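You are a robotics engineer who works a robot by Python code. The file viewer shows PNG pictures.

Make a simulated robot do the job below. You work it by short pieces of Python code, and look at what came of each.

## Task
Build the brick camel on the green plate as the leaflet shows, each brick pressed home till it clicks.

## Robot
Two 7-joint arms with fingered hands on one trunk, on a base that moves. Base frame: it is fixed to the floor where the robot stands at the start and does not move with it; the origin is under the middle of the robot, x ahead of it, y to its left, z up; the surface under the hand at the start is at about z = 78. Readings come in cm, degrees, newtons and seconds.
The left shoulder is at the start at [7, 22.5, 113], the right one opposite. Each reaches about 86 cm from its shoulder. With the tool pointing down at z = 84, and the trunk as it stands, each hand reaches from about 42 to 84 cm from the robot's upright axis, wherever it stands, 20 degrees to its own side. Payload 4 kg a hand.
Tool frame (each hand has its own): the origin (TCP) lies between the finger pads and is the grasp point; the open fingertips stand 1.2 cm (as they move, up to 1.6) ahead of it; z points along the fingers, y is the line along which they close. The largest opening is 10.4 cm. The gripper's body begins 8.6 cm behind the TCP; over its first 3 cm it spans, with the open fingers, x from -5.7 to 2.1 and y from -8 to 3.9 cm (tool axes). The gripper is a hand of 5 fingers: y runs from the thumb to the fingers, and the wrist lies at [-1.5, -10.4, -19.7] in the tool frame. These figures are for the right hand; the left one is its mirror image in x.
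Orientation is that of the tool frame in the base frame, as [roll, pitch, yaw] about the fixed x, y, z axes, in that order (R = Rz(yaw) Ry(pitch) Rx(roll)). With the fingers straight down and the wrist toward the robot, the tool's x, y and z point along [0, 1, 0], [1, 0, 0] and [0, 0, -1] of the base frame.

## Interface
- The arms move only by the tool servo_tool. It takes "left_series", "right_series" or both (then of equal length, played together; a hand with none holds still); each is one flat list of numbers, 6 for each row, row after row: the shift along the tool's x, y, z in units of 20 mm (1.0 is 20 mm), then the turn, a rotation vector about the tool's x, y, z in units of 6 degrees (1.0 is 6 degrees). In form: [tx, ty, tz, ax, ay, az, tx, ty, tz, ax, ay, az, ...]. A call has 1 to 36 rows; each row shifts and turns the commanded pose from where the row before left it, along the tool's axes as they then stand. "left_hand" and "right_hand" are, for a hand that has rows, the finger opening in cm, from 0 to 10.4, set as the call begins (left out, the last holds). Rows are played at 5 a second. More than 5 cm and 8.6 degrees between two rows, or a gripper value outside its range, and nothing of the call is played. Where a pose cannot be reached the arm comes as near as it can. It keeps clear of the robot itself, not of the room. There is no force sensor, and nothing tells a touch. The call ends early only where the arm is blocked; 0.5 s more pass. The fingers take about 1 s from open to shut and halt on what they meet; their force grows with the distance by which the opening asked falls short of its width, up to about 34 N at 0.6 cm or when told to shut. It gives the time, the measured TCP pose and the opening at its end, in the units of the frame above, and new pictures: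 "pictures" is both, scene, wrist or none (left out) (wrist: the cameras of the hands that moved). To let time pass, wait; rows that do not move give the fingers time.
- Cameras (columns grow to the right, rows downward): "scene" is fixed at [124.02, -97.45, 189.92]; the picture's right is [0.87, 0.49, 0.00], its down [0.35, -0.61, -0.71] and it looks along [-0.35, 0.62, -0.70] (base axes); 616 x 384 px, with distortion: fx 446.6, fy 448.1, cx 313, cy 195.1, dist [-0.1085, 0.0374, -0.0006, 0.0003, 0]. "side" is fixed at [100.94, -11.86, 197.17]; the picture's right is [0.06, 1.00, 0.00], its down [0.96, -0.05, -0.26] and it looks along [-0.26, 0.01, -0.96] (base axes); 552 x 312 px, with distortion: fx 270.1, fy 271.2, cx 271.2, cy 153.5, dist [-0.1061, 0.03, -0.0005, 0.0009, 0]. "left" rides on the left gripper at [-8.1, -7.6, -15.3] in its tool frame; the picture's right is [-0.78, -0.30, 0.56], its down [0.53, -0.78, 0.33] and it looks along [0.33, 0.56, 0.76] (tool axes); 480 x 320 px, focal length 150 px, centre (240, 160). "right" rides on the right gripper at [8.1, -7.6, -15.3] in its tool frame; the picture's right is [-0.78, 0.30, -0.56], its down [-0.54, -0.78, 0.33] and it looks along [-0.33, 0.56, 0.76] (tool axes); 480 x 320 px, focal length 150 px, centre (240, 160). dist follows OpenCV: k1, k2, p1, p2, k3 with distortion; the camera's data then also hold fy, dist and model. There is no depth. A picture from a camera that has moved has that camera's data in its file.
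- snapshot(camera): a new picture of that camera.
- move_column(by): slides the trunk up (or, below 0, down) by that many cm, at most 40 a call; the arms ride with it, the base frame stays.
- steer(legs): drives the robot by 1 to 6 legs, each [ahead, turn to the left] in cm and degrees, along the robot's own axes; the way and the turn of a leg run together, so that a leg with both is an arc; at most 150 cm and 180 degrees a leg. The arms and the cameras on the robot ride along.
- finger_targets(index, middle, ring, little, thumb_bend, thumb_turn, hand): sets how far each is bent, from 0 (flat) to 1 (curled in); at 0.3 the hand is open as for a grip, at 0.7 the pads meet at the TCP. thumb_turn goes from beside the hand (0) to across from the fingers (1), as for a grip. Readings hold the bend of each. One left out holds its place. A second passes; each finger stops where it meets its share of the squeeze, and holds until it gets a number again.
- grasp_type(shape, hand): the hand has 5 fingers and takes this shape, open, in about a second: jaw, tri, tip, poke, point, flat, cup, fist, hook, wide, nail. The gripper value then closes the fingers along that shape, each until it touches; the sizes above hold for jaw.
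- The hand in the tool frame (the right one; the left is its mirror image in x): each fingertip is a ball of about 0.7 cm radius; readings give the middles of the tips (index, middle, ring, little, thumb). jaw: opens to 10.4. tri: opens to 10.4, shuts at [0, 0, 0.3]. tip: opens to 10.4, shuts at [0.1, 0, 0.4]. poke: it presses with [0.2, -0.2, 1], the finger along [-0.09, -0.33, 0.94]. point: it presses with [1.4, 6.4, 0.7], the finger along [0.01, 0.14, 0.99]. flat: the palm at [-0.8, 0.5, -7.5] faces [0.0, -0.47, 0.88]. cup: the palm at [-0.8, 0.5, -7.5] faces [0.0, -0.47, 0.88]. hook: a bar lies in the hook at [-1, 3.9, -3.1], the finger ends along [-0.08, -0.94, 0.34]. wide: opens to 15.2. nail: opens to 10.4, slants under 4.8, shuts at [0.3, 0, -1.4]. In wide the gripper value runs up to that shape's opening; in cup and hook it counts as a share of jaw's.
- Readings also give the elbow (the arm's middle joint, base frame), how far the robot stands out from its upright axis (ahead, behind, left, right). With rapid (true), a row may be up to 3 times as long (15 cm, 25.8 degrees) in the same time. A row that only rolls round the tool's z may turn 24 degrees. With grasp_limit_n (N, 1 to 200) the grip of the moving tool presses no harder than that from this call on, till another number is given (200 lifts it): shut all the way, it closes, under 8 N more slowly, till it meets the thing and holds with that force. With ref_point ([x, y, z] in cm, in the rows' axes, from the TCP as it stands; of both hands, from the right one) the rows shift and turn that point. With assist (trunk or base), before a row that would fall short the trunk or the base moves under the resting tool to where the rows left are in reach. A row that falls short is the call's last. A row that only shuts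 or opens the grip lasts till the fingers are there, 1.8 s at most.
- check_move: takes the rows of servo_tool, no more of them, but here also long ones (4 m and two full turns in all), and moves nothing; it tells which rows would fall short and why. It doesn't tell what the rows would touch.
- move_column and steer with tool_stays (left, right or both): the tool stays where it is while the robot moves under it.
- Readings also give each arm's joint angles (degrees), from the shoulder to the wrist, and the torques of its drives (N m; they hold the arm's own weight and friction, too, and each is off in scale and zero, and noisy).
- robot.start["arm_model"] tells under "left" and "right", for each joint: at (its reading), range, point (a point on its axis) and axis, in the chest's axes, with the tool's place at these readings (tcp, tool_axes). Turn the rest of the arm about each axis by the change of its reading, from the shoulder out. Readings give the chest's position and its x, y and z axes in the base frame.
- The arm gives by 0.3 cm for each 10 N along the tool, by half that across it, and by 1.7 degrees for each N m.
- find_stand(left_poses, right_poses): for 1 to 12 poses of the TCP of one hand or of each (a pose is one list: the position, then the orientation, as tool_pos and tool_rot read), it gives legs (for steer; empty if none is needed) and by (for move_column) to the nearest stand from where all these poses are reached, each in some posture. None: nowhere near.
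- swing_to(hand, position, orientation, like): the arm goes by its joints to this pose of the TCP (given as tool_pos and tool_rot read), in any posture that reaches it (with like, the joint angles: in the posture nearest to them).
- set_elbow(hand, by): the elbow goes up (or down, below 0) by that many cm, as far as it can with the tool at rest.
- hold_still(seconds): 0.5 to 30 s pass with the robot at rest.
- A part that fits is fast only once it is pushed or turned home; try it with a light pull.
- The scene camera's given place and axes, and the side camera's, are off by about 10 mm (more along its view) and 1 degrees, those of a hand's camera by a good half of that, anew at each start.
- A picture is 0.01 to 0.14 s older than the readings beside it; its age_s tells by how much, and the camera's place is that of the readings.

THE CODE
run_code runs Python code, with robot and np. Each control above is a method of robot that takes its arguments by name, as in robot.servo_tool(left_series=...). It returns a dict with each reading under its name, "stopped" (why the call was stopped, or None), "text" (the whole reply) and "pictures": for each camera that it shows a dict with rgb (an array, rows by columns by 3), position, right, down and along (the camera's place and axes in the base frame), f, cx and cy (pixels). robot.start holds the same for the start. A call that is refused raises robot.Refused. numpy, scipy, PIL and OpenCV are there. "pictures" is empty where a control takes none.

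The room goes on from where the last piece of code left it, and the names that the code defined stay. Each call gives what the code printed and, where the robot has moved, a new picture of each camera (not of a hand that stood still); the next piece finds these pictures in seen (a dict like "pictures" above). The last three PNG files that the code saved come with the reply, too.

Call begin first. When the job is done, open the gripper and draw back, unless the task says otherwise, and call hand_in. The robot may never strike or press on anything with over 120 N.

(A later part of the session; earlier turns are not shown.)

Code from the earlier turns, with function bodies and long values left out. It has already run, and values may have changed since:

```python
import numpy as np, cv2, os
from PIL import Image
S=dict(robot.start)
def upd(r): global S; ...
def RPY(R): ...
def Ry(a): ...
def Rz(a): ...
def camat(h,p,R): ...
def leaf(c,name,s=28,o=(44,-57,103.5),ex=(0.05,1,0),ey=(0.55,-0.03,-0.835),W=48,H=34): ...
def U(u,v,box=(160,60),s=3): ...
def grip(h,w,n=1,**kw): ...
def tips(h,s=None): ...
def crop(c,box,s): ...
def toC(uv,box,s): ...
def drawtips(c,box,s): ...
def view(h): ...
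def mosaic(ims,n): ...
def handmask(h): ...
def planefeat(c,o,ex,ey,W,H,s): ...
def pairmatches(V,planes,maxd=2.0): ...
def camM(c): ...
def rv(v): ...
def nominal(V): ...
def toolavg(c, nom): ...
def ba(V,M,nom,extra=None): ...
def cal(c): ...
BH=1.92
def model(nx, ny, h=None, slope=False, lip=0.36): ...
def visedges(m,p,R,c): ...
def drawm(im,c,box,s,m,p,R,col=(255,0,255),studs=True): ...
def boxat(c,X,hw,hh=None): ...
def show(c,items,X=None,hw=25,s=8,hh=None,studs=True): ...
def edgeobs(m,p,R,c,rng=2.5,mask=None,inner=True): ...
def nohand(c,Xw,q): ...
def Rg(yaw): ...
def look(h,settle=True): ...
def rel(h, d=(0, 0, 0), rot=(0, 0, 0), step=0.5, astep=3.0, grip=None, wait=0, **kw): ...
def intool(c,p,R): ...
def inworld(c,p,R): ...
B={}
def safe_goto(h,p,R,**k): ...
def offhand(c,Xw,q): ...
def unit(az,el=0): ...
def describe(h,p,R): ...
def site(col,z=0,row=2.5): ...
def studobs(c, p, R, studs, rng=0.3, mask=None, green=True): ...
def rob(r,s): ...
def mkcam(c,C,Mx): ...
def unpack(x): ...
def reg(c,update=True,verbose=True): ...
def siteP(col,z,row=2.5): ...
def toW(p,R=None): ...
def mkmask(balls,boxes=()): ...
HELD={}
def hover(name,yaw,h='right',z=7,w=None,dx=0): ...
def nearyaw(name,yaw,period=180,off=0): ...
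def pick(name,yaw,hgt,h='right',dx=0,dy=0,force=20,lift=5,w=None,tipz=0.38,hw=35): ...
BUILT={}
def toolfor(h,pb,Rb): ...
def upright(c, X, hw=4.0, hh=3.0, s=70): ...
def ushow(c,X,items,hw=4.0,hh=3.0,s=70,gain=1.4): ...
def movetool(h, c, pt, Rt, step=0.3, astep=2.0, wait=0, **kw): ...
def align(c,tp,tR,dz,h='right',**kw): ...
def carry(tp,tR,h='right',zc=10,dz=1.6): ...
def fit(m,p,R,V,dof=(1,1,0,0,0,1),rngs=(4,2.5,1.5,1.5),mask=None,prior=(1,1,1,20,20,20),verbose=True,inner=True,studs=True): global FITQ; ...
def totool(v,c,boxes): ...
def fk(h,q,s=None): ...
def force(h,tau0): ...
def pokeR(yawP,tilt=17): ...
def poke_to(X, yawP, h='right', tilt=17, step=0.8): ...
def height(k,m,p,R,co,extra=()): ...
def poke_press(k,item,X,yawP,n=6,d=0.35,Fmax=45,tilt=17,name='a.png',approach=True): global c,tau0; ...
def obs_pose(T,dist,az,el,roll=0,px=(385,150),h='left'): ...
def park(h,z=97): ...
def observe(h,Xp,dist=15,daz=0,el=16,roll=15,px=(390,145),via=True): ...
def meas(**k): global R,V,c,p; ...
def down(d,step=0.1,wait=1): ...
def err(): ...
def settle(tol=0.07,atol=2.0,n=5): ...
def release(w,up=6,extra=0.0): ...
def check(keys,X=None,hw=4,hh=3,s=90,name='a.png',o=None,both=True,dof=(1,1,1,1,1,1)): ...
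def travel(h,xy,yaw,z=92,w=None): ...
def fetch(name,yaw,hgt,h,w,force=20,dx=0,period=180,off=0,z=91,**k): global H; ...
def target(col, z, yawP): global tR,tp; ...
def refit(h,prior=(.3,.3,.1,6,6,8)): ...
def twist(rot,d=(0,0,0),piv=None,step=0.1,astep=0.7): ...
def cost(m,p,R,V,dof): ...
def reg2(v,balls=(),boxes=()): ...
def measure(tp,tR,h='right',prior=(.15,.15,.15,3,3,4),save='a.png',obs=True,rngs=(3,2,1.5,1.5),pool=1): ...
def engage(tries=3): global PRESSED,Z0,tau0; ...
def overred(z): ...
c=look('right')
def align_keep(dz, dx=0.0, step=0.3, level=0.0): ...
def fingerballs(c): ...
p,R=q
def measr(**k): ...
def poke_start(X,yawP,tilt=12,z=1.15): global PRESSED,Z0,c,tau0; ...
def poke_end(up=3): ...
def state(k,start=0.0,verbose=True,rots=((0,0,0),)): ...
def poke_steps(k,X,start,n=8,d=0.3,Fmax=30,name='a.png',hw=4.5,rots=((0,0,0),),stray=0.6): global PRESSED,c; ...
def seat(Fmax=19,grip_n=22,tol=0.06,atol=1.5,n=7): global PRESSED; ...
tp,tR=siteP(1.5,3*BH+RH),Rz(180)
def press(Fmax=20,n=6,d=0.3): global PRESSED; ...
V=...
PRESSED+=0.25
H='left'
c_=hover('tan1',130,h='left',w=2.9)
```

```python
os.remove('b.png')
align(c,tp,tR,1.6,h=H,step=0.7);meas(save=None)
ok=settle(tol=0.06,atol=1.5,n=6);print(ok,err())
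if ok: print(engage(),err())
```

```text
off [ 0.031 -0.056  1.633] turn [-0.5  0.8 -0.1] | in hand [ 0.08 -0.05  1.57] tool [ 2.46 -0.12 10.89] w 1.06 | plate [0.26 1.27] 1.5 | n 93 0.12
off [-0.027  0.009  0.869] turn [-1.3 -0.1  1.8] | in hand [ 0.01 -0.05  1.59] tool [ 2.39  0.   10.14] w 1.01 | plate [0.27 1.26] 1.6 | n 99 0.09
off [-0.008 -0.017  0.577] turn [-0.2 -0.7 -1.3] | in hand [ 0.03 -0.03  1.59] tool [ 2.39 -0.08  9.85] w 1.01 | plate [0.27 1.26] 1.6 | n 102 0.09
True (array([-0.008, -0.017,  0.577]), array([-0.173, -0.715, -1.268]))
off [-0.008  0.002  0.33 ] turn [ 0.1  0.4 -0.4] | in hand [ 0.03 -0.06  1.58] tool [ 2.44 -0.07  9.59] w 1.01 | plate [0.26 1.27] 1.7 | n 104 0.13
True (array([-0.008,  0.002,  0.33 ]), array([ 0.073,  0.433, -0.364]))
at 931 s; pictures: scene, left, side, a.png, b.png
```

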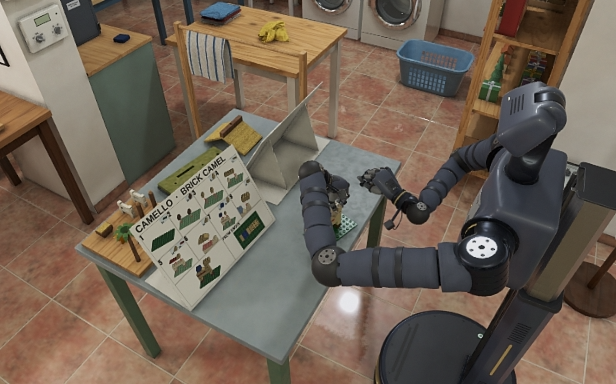

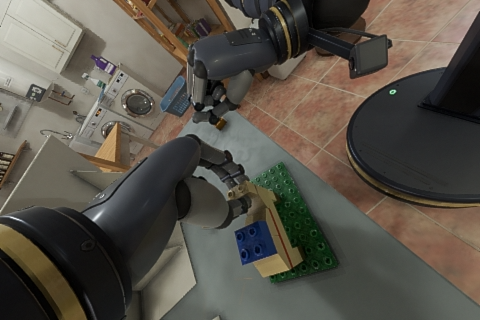

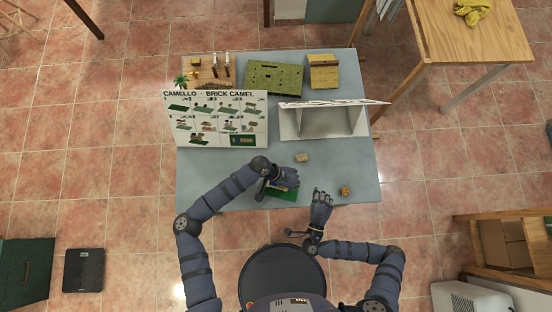

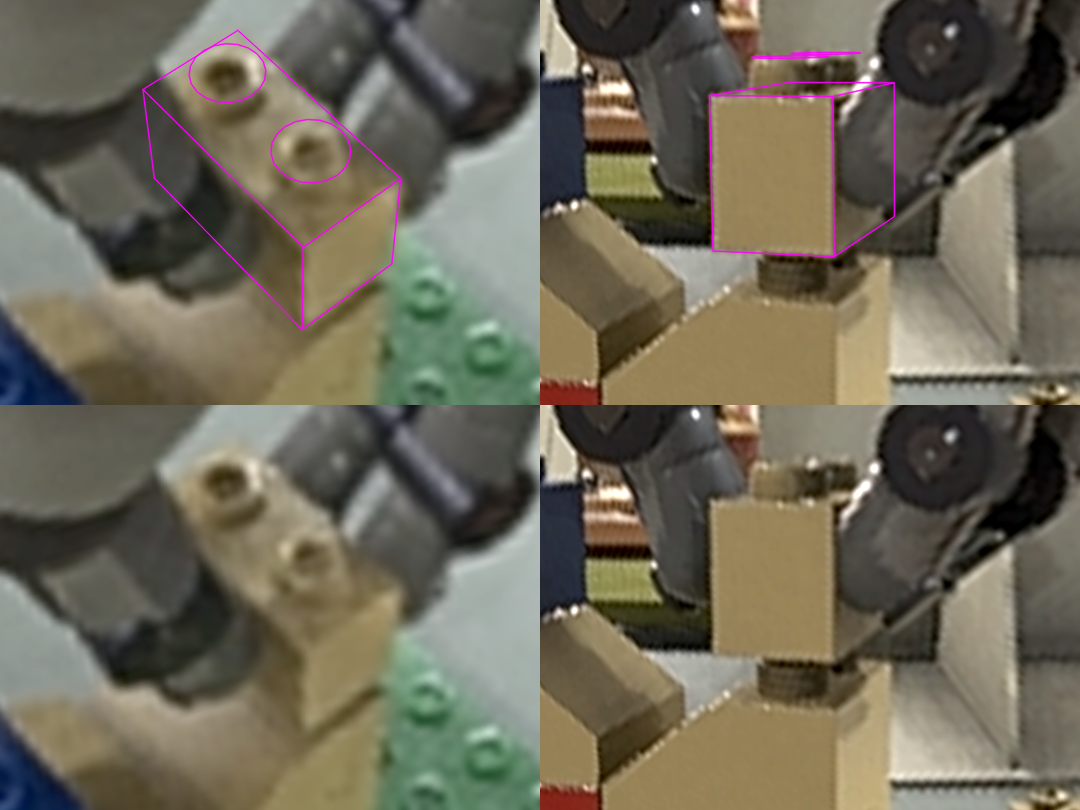

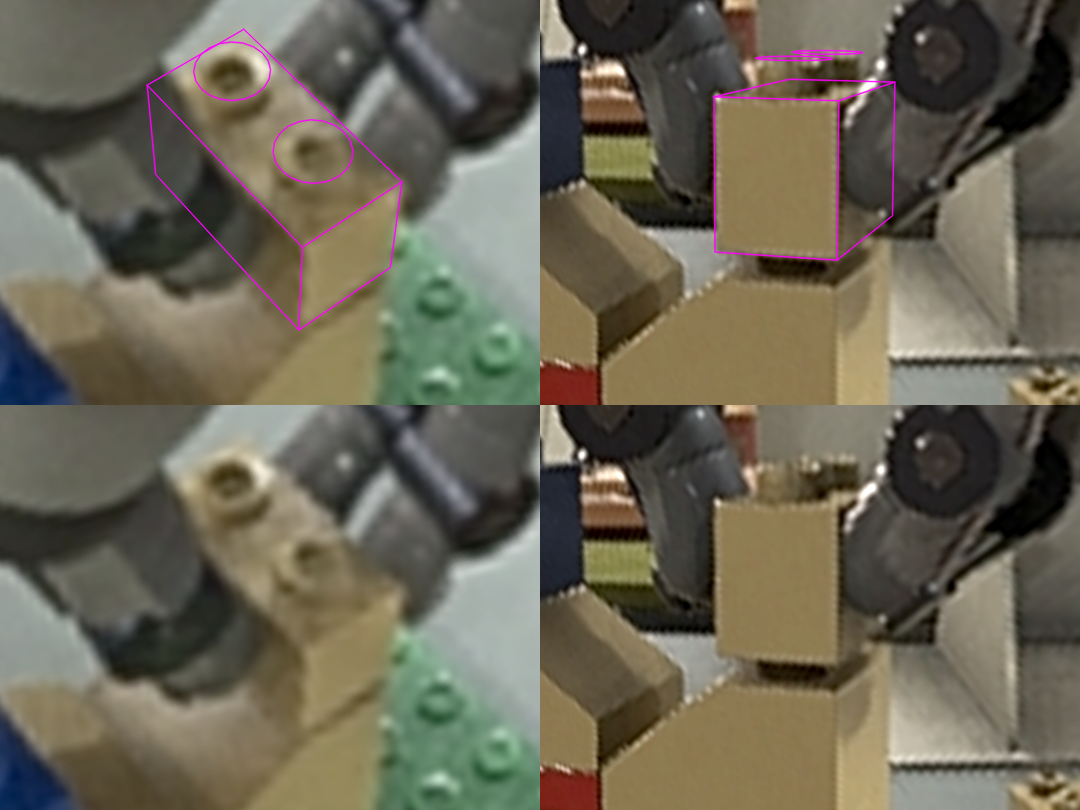

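```python
os.remove('a.png');os.remove('b.png')
down(0.25);PRESSED+=0.25;meas(save=None)
upd(robot.servo_tool(**{H+'_series':[0.]*6},grasp_limit_n=22))
press(11,n=4)
```

```text
off [ 0.013 -0.015  0.294] turn [ 0.1  0.2 -0.6] | in hand [ 0.03 -0.06  1.56] tool [ 2.46 -0.08  9.53] w 1.01 | plate [0.23 1.29] 1.6 | n 102 0.14
off [ 0.061 -0.085  0.045] turn [-1.1 -0.1 -1.1] | in hand [ 0.04 -0.02  1.56] tool [ 2.47 -0.17  9.29] w 0.92 | plate [0.23 1.25] 1.8 | n 99 0.19
    F 2.6
off [ 0.085 -0.126 -0.087] turn [-4.  -1.2 -3.4] | in hand [-0.1  -0.01  1.59] tool [ 2.47 -0.07  9.18] w 0.89 | plate [0.25 1.25] 1.9 | n 97 0.14
    F 5.7
off [ 0.101 -0.16  -0.098] turn [-4.7 -1.4 -3.2] | in hand [-0.16 -0.01  1.56] tool [ 2.48 -0.05  9.15] w 0.86 | plate [0.24 1.31] 1.8 | n 91 0.18
    F 9.1
off [ 0.122 -0.212 -0.124] turn [-5.7 -2.  -3.2] | in hand [-0.21  0.02  1.55] tool [ 2.48 -0.05  9.11] w 0.95 | plate [0.18 1.4 ] 1.8 | n 92 0.15
    F 11.0
at 940 s; pictures: scene, left, side, c.png
```

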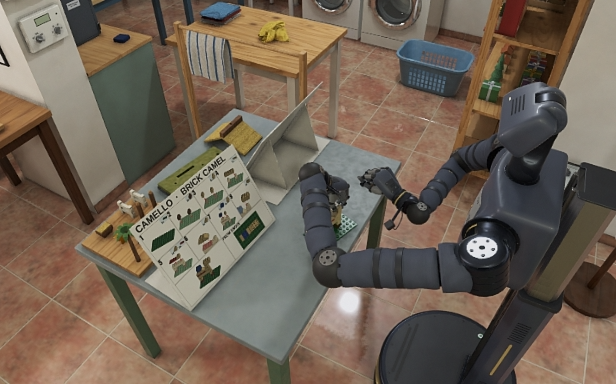

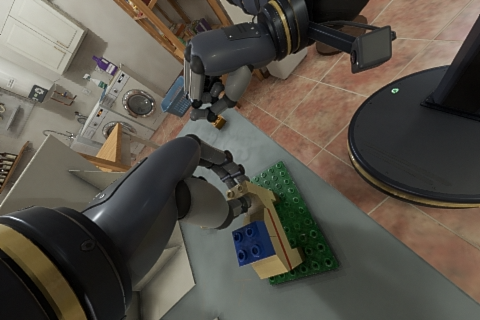

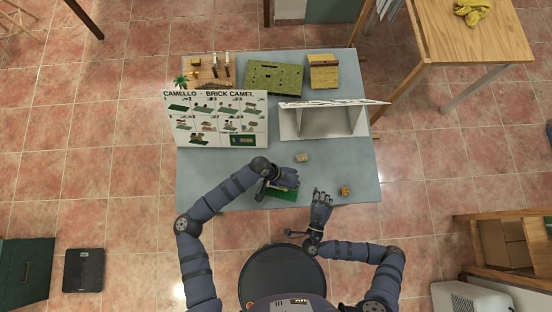

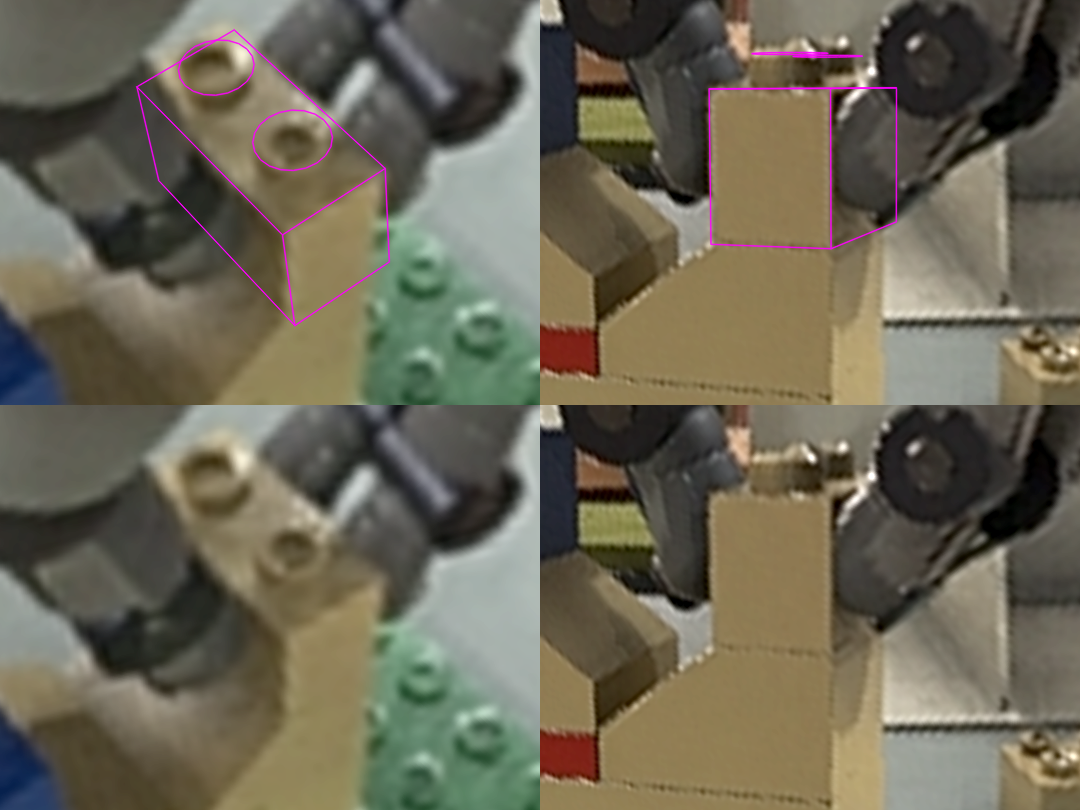

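```python
os.remove('c.png')
release(2.4,up=7)
V_,q,e,a=state('tan1')
m,p0,R0=BUILT['tan1']
Image.fromarray(mosaic([ushow(v,p0+[0,0,0.0],it,4,3.2,70) for it in ([(m,p0,R0)],[]) for v in V_],2)).save('a.png')
```

```text
tan1 [ 0.006 -0.043  0.029] [-0.9 -0.9 -0.5] 114 0.12
at 946 s; pictures: scene, left, side, a.png
```

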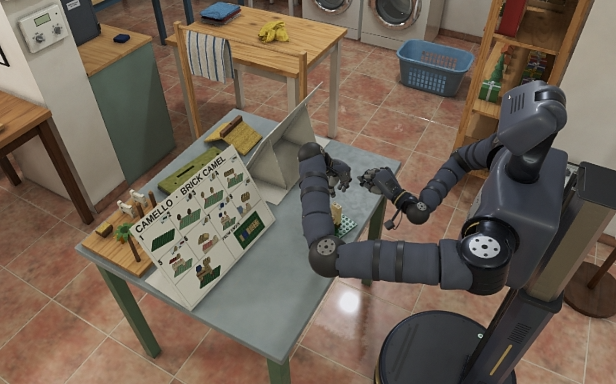

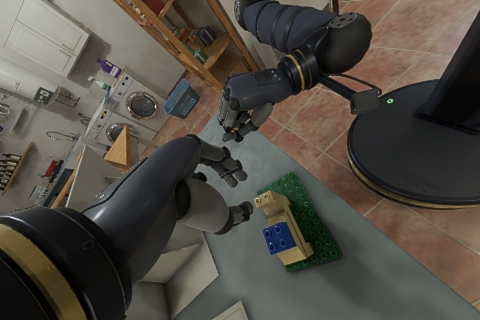

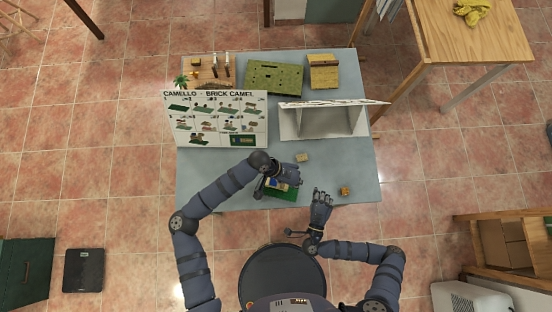

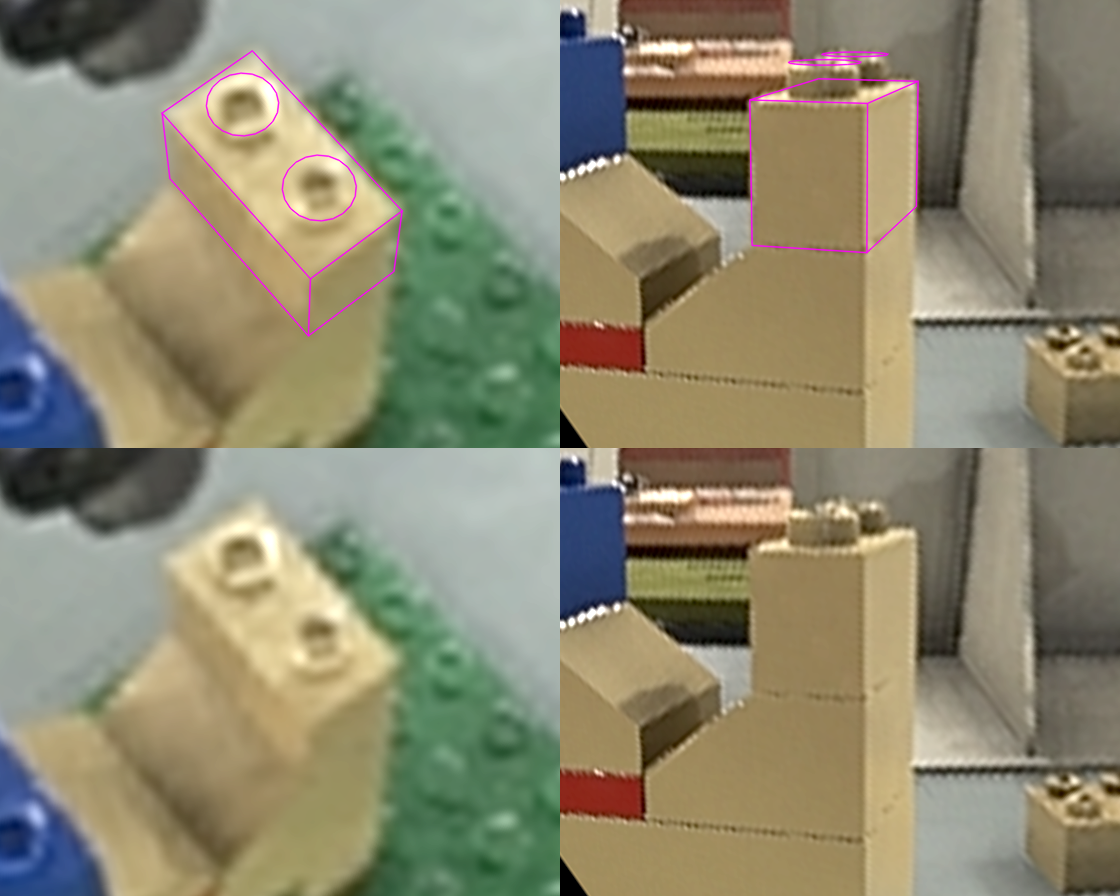

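```python
print(park('left',z=99))
upd(robot.grasp_type(shape='fist',hand='left'))
print(park('right',z=98))
upd(robot.grasp_type(shape='tri',hand='right'))
H='right'
print(travel('right',B['head'][1],187.5,z=97,w=4.4))
c_=hover('head',187.5,h='right',w=4.4)
print(B['head'][1],RPY(B['head'][2]))
Image.fromarray(show(c_,[B['head']],hw=50,s=7)).save('a.png')
```

```text
True
True
True
fit [70.729  3.679 77.98 ] [ 0.  0. 97.] n 74 med 0.12 sd [0.009 0.01  0.383]
[70.729  3.679 77.98 ] [ 0.     0.    97.036]
at 962 s; pictures: scene, right, left, side, a.png
```

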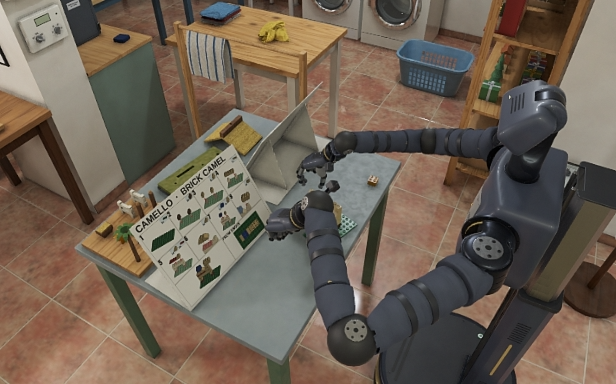

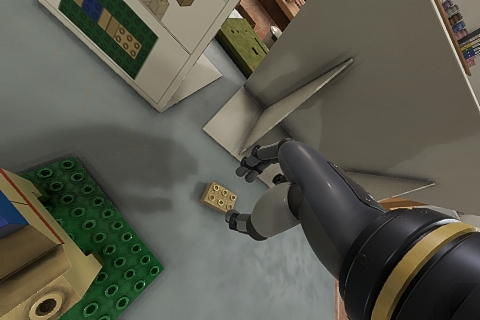

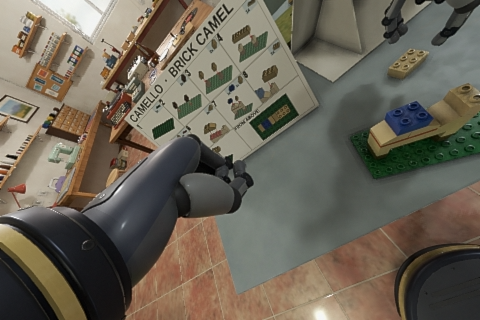

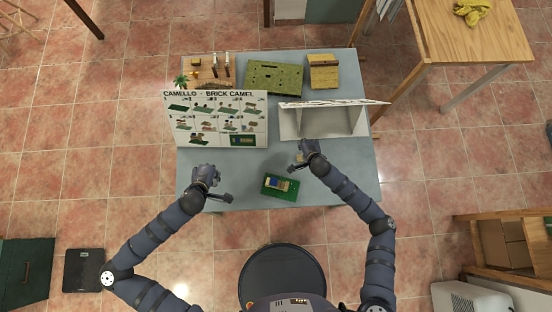

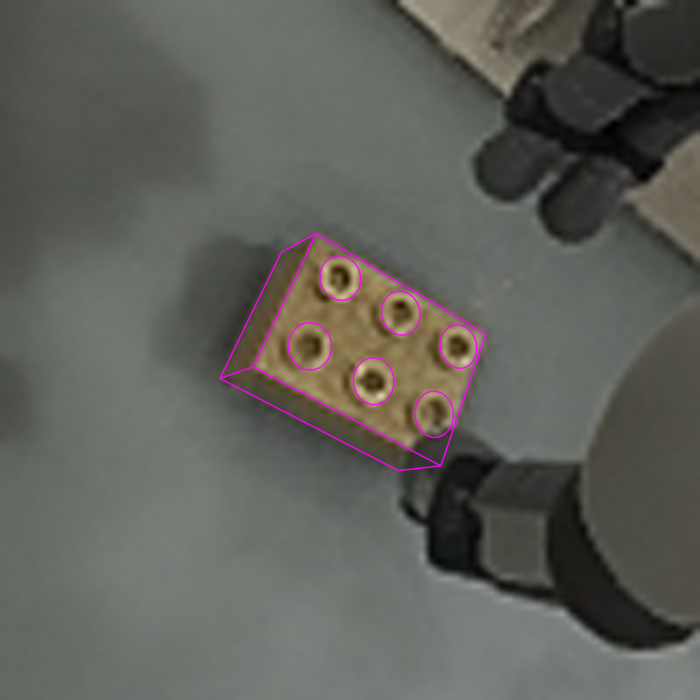

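```python
pick('head',nearyaw('head',187.5,180,90),1.1,h='right',dx=1.15,force=13,lift=7)
print(np.array(S['right_fingertips']))
```

```text
fit [70.74   3.683 77.98 ] [ 0.   0.  96.6] n 57 med 0.17 sd [0.02  0.014 0.696]
fit [70.745  3.682 77.98 ] [ 0.   0.  97.1] n 59 med 0.18 sd [0.016 0.013 0.543]
held 2.62 [[0.88, 1.99, 0.42], [-0.93, 1.97, 0.34], [-0.08, -2.11, 0.21]]
fit [70.75   3.655 84.926] [-1.2  0.3 97.3] n 44 med 0.07 sd [0.047 0.029 0.071 0.595 0.859 0.656]
in hand [-1.172 -0.036  1.538] before [-1.13   0.018  1.494]
[[ 0.88  1.99  0.42]
 [-0.93  1.97  0.34]
 [-2.48 -0.49 -6.48]
 [-3.71 -0.69 -7.03]
 [-0.08 -2.11  0.21]]
at 972 s; pictures: scene, right, side, a.png
```

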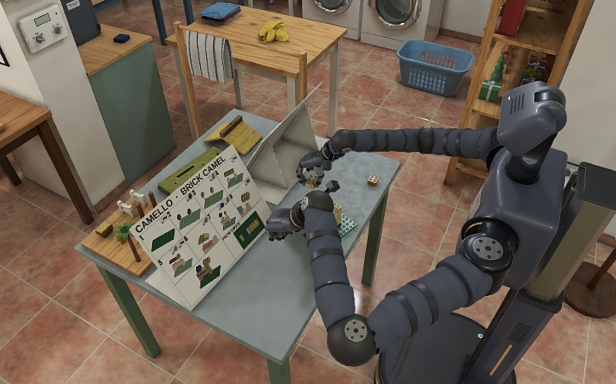

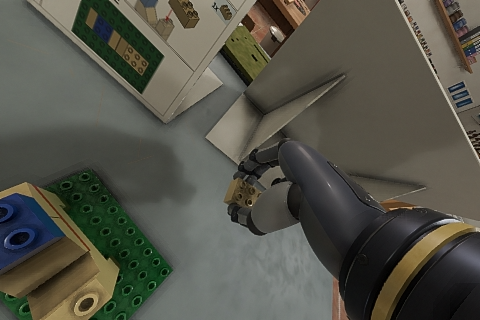

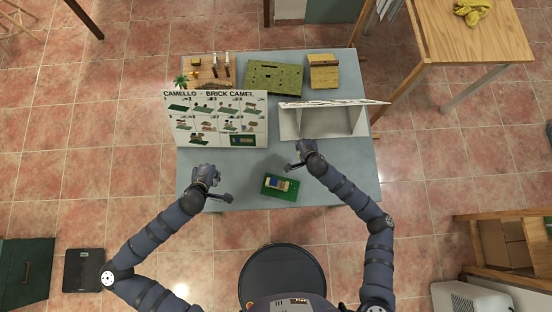

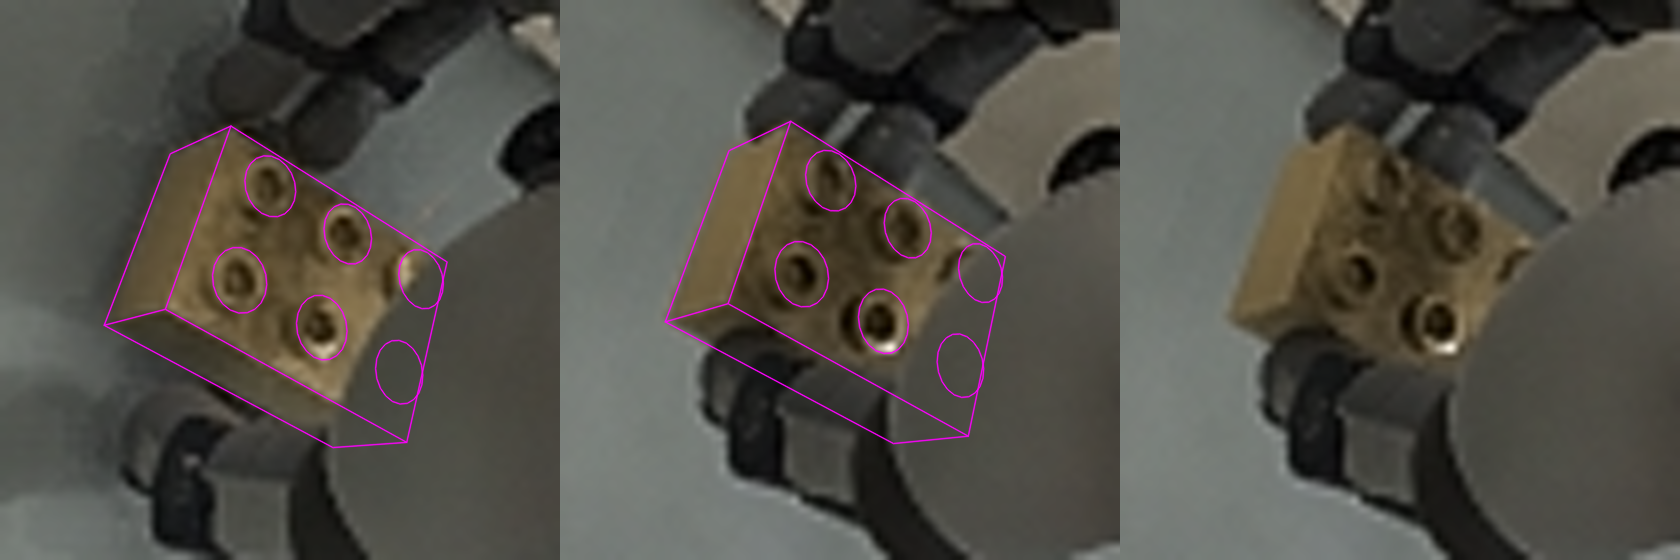

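```python
target(7,5*BH,90)
print(carry(tp,tR,'right',zc=17,dz=3))
print(observe('left',siteP(6.5,5*BH),17,-20,13,-2,px=(378,150)))
meas(save='a.png')
Image.fromarray(ushow(V[1],tp+[-3,0,0],[(HELD[H][1],p,R)],10,8,50)).save('b.png')
```

```text
target [4.  0.  9.6] [0. 0. 0.]
right at [84.19 -3.96 92.67] [ 179.     0.5 -107.6] err [ 0.08  0.22 -0.02] 0.38 w 2.62
True
tcp [ 78.8 -15.8  92.7] cam [ 97.4 -13.9  92. ] wrist [ 99.2 -24.9  92.3] z [-0.86  0.26 -0.44] y [-0.38  0.25  0.89]
left at [ 78.75 -15.73  92.83] [ 116.2   -6.4 -110.2] err [-0.07  0.04  0.15] 0.22 w 0.0
True
off [ 0.21  -0.03   3.049] turn [ 1.3 -0.4 -0.1] | in hand [-1.16 -0.09  1.48] tool [ 3.03  0.02 14.12] w 2.68 | plate [0.21 1.27] 1.9 | n 166 0.12
at 981 s; pictures: scene, right, left, side, a.png, b.png
```

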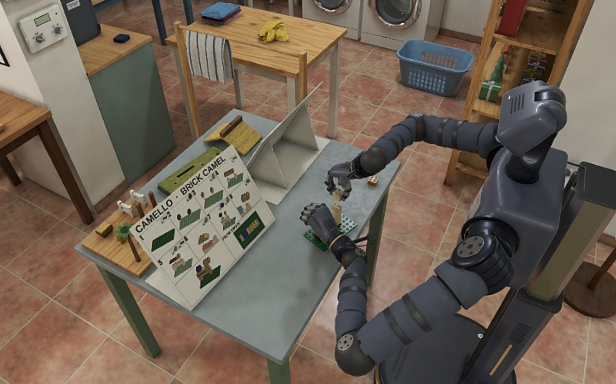

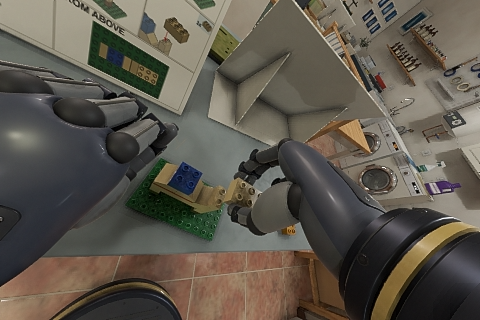

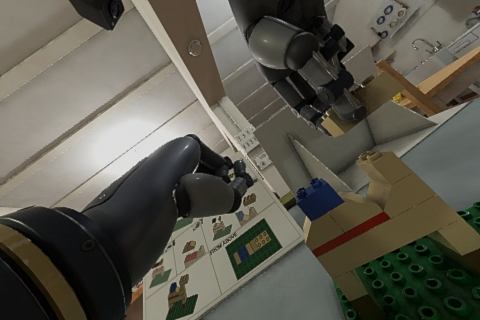

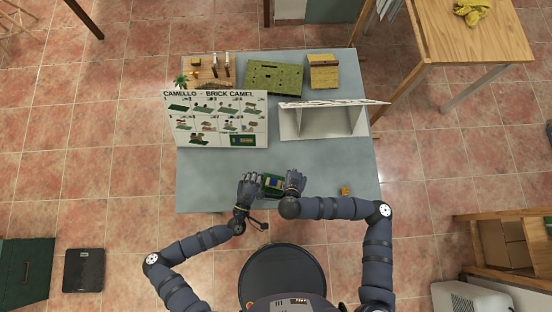

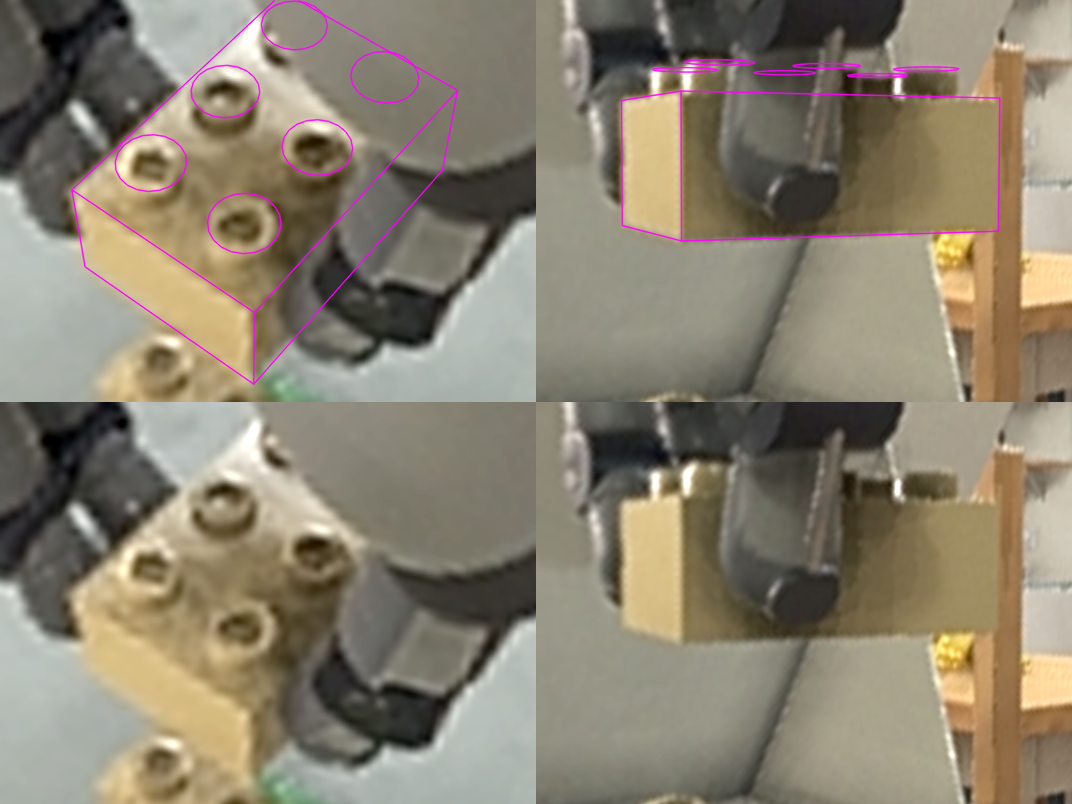

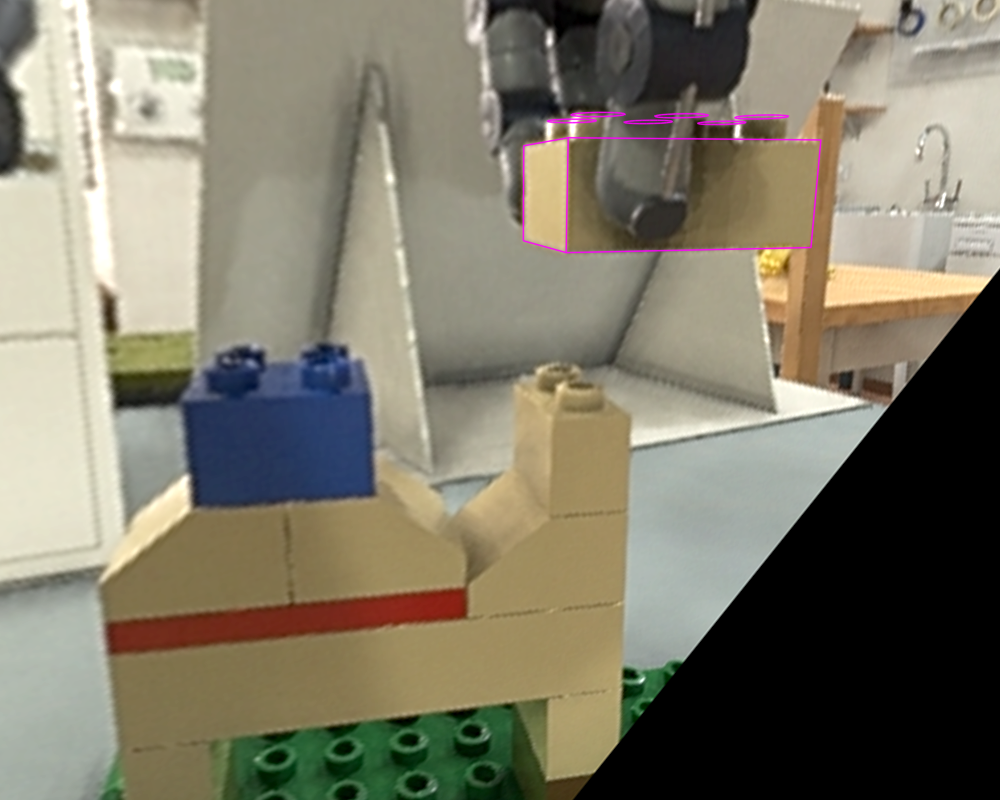

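```python
os.remove('b.png')
align(c,tp,tR,1.6,h=H,step=0.7);meas(save=None)
ok=settle(tol=0.06,atol=1.2,n=6);print(ok,err())
if ok: print(engage(),err())
```

```text
off [-0.067  0.047  1.589] turn [ 0.1  0.  -0. ] | in hand [-1.17 -0.08  1.48] tool [ 2.77  0.13 12.67] w 2.68 | plate [0.2  1.28] 1.9 | n 179 0.16
off [-0.006 -0.15   0.967] turn [-0.5  0.1 -0.4] | in hand [-1.16 -0.18  1.52] tool [ 2.83  0.03 12.09] w 2.68 | plate [0.21 1.28] 1.8 | n 184 0.29
off [-0.062 -0.283  0.619] turn [-0.5  0.2 -0.8] | in hand [-1.13 -0.4   1.44] tool [ 2.8   0.1  11.66] w 2.68 | plate [0.21 1.28] 1.9 | n 180 0.25
off [-0.018 -0.229  0.703] turn [-0.4 -0.2  0. ] | in hand [-1.05 -0.65  1.4 ] tool [ 2.91  0.37 11.71] w 2.65 | plate [0.2  1.28] 1.8 | n 169 0.26
off [-0.076  0.255  0.564] turn [0.6 0.1 1. ] | in hand [-1.07 -0.43  1.41] tool [ 2.84  0.63 11.58] w 2.64 | plate [0.2  1.28] 1.8 | n 171 0.19
off [ 0.008 -0.191  0.644] turn [-0.9  0.1  0. ] | in hand [-1.05 -0.56  1.42] tool [ 2.95  0.36 11.66] w 2.64 | plate [0.2  1.28] 1.9 | n 174 0.19
off [0.137 0.59  0.536] turn [ 1.8 -1.   0.6] | in hand [-1.18 -0.06  1.48] tool [ 2.96  0.6  11.62] w 2.64 | plate [0.21 1.28] 1.9 | n 177 0.23
off [-0.037 -0.225  0.709] turn [-0.3  0.4 -0.3] | in hand [-1.14 -0.3   1.49] tool [ 2.85  0.07 11.81] w 2.64 | plate [0.21 1.28] 1.8 | n 180 0.21
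False (array([-0.037, -0.225,  0.709]), array([-0.348,  0.411, -0.346]))
at 991 s; pictures: scene, right, side, a.png
```

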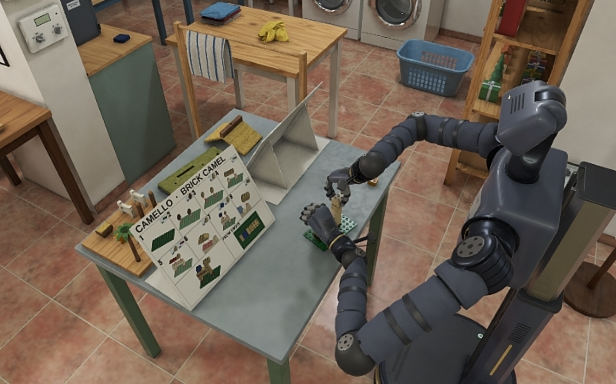

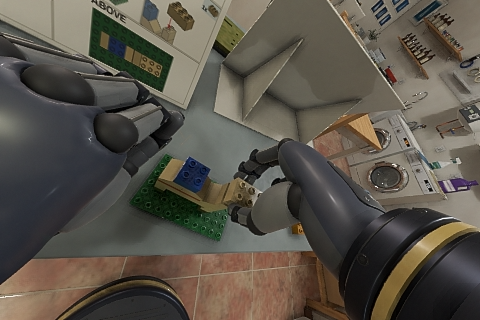

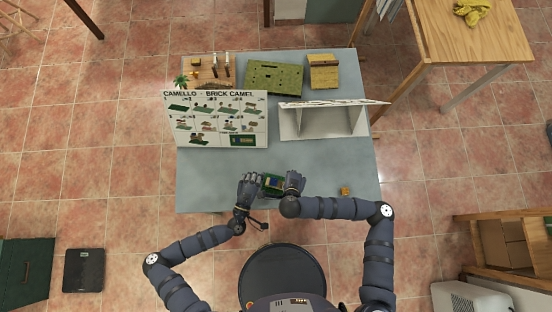

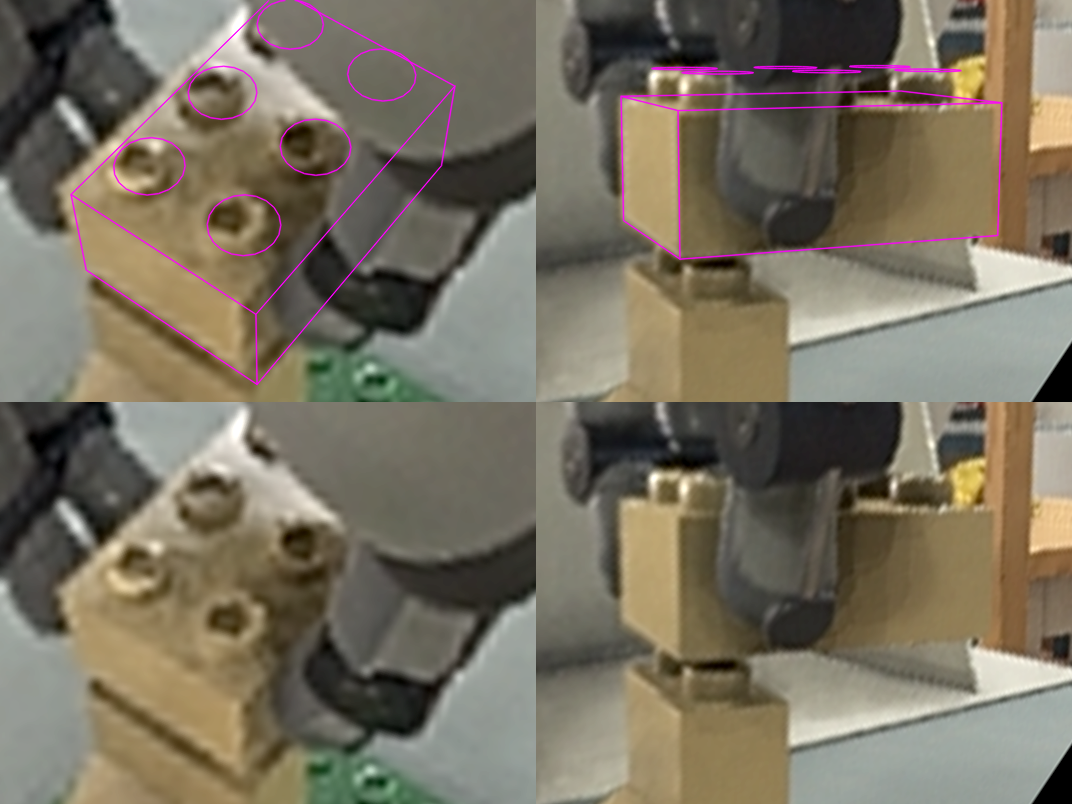

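```python
print(np.array(S['right_fingertips'])[[0,1,4]])
n_,m_,ph_,Rh_=HELD[H];HELD[H]=(n_,m_,np.array([-1.17,-0.08,1.48]),Rh_)
meas(save='a.png',rngs=(1.5,1.2,1.2),prior=(.08,.05,.08,2,2,2))
```

```text
[[ 0.85  1.99  0.36]
 [-0.8   2.02  0.42]
 [ 0.   -2.04  0.28]]
off [0.007 0.047 0.664] turn [0.4 0.2 0.3] | in hand [-1.18 -0.02  1.54] tool [ 2.84  0.07 11.81] w 2.64 | plate [0.21 1.29] 1.8 | n 170 0.15
at 991 s; pictures: scene, side, a.png
```

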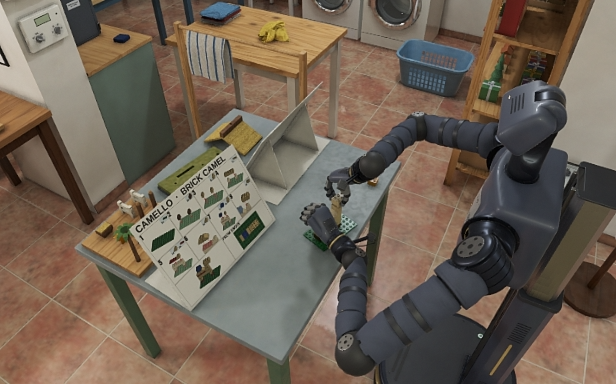

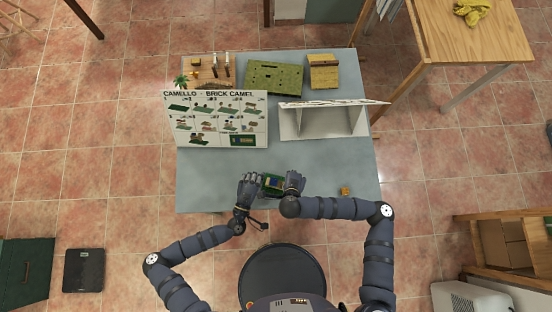

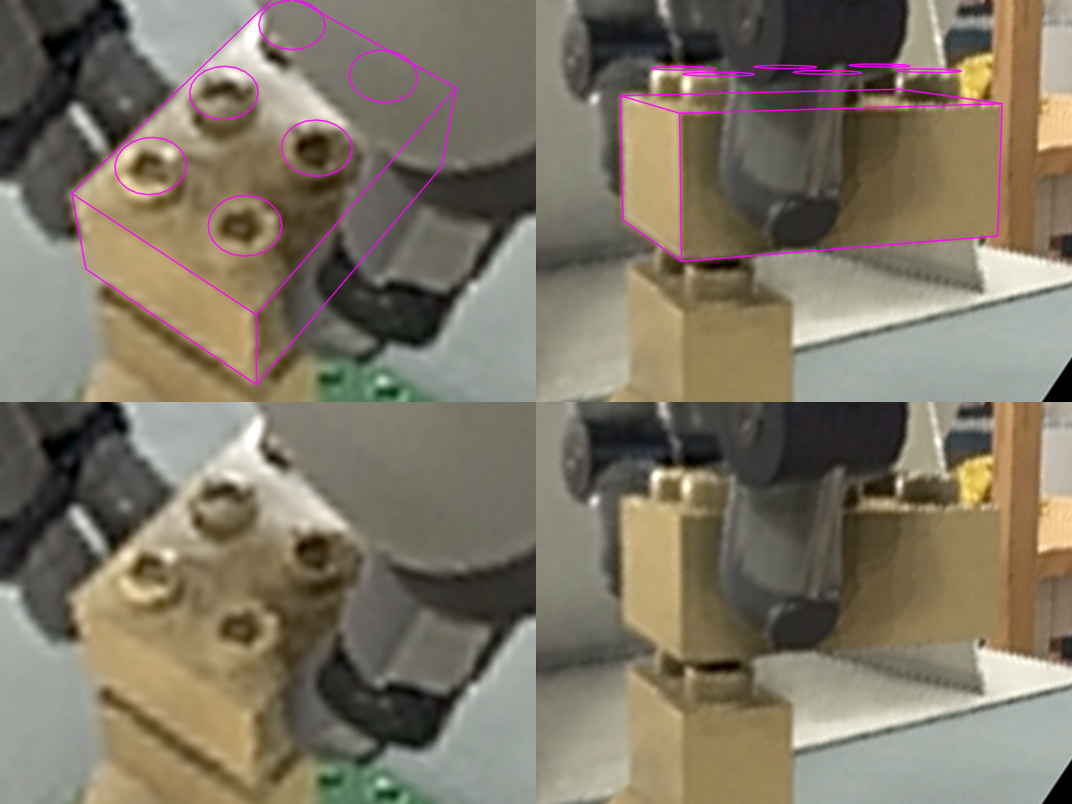

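```python
def meas(**k):
    global c,V,p,R
    k.setdefault('pool',1);k.setdefault('rngs',(1.5,1.2,1.2));k.setdefault('prior',(.08,.05,.1,2,2,2))
    c,V,p,R=measure(tp,tR,h=H,**k)
for i in range(4):
    align(c,tp,tR,0.58,h=H);meas(save='a.png');e,a=err()
    if np.abs(e[:2]).max()<0.055 and np.abs(a).max()<1.2: break
if np.abs(e[:2]).max()<0.06: print(engage(tries=1),err())
```

```text
off [-0.001  0.018  0.55 ] turn [-0.5  0.1 -0.2] | in hand [-1.17 -0.04  1.5 ] tool [ 2.84  0.08 11.65] w 2.64 | plate [0.21 1.28] 1.8 | n 178 0.14
off [-0.062 -0.011  0.403] turn [ 0.2  0.3 -0.3] | in hand [-1.18  0.    1.48] tool [ 2.77  0.01 11.49] w 2.64 | plate [0.24 1.28] 1.7 | n 172 0.15
off [ 0.01  -0.107  0.525] turn [-0.  -0.3  0.3] | in hand [-1.17 -0.06  1.5 ] tool [ 2.84 -0.04 11.63] w 2.64 | plate [0.25 1.28] 1.9 | n 180 0.15
off [ 0.024 -0.004  0.371] turn [ 0.2 -0.7 -0.5] | in hand [-1.21 -0.03  1.49] tool [ 2.82  0.04 11.47] w 2.63 | plate [0.18 1.27] 2.1 | n 176 0.14
True (array([ 0.024, -0.004,  0.371]), array([ 0.188, -0.717, -0.525]))
at 996 s; pictures: scene, right, side, a.png, b.png
```

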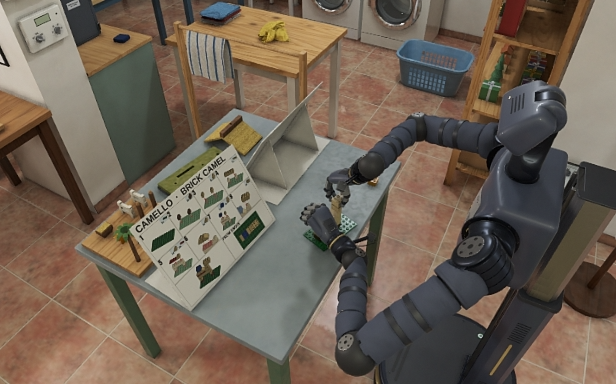

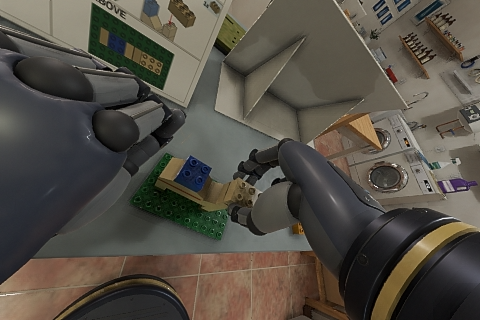

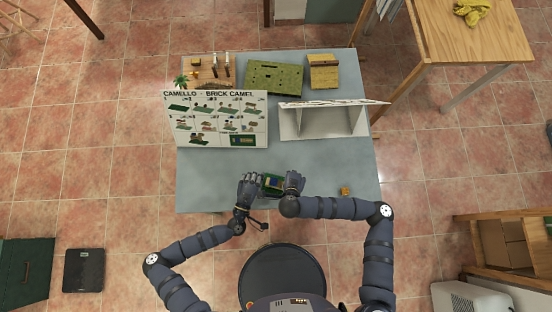

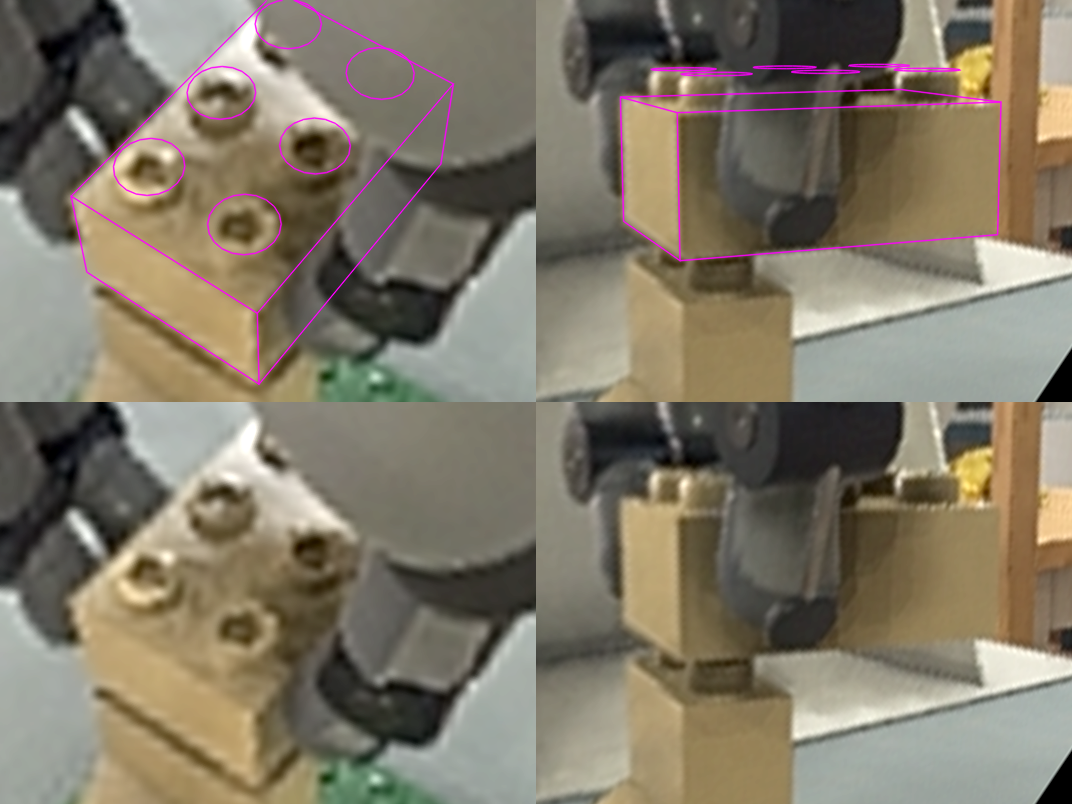

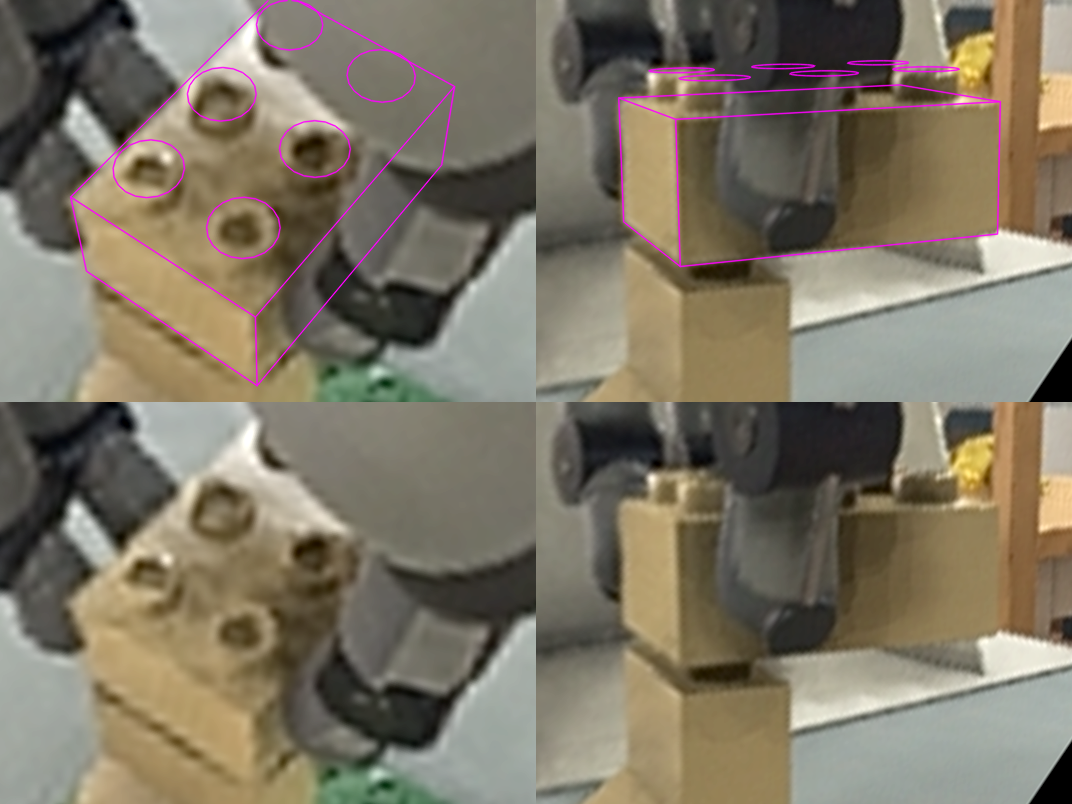

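```python
os.remove('a.png');os.remove('b.png')
down(0.25);PRESSED+=0.25;meas(save=None)
upd(robot.servo_tool(**{H+'_series':[0.]*6},grasp_limit_n=20))
press(9,n=2,d=0.25)
```

```text
off [0.033 0.041 0.292] turn [ 0.2 -0.2  0. ] | in hand [-1.18 -0.01  1.46] tool [ 2.86  0.06 11.36] w 2.68 | plate [0.17 1.24] 2.2 | n 170 0.14
off [0.028 0.04  0.113] turn [ 1.2  1.  -0.4] | in hand [-1.18 -0.01  1.44] tool [ 2.85  0.06 11.15] w 2.52 | plate [0.18 1.24] 2.1 | n 165 0.15
    F 4.8
off [ 0.028  0.035 -0.015] turn [ 0.9  0.3 -0.2] | in hand [-1.18 -0.01  1.42] tool [ 2.85  0.06 11.01] w 2.6 | plate [0.13 1.24] 2.2 | n 157 0.21
    F 6.6
at 1001 s; pictures: scene, right, side, c.png
```

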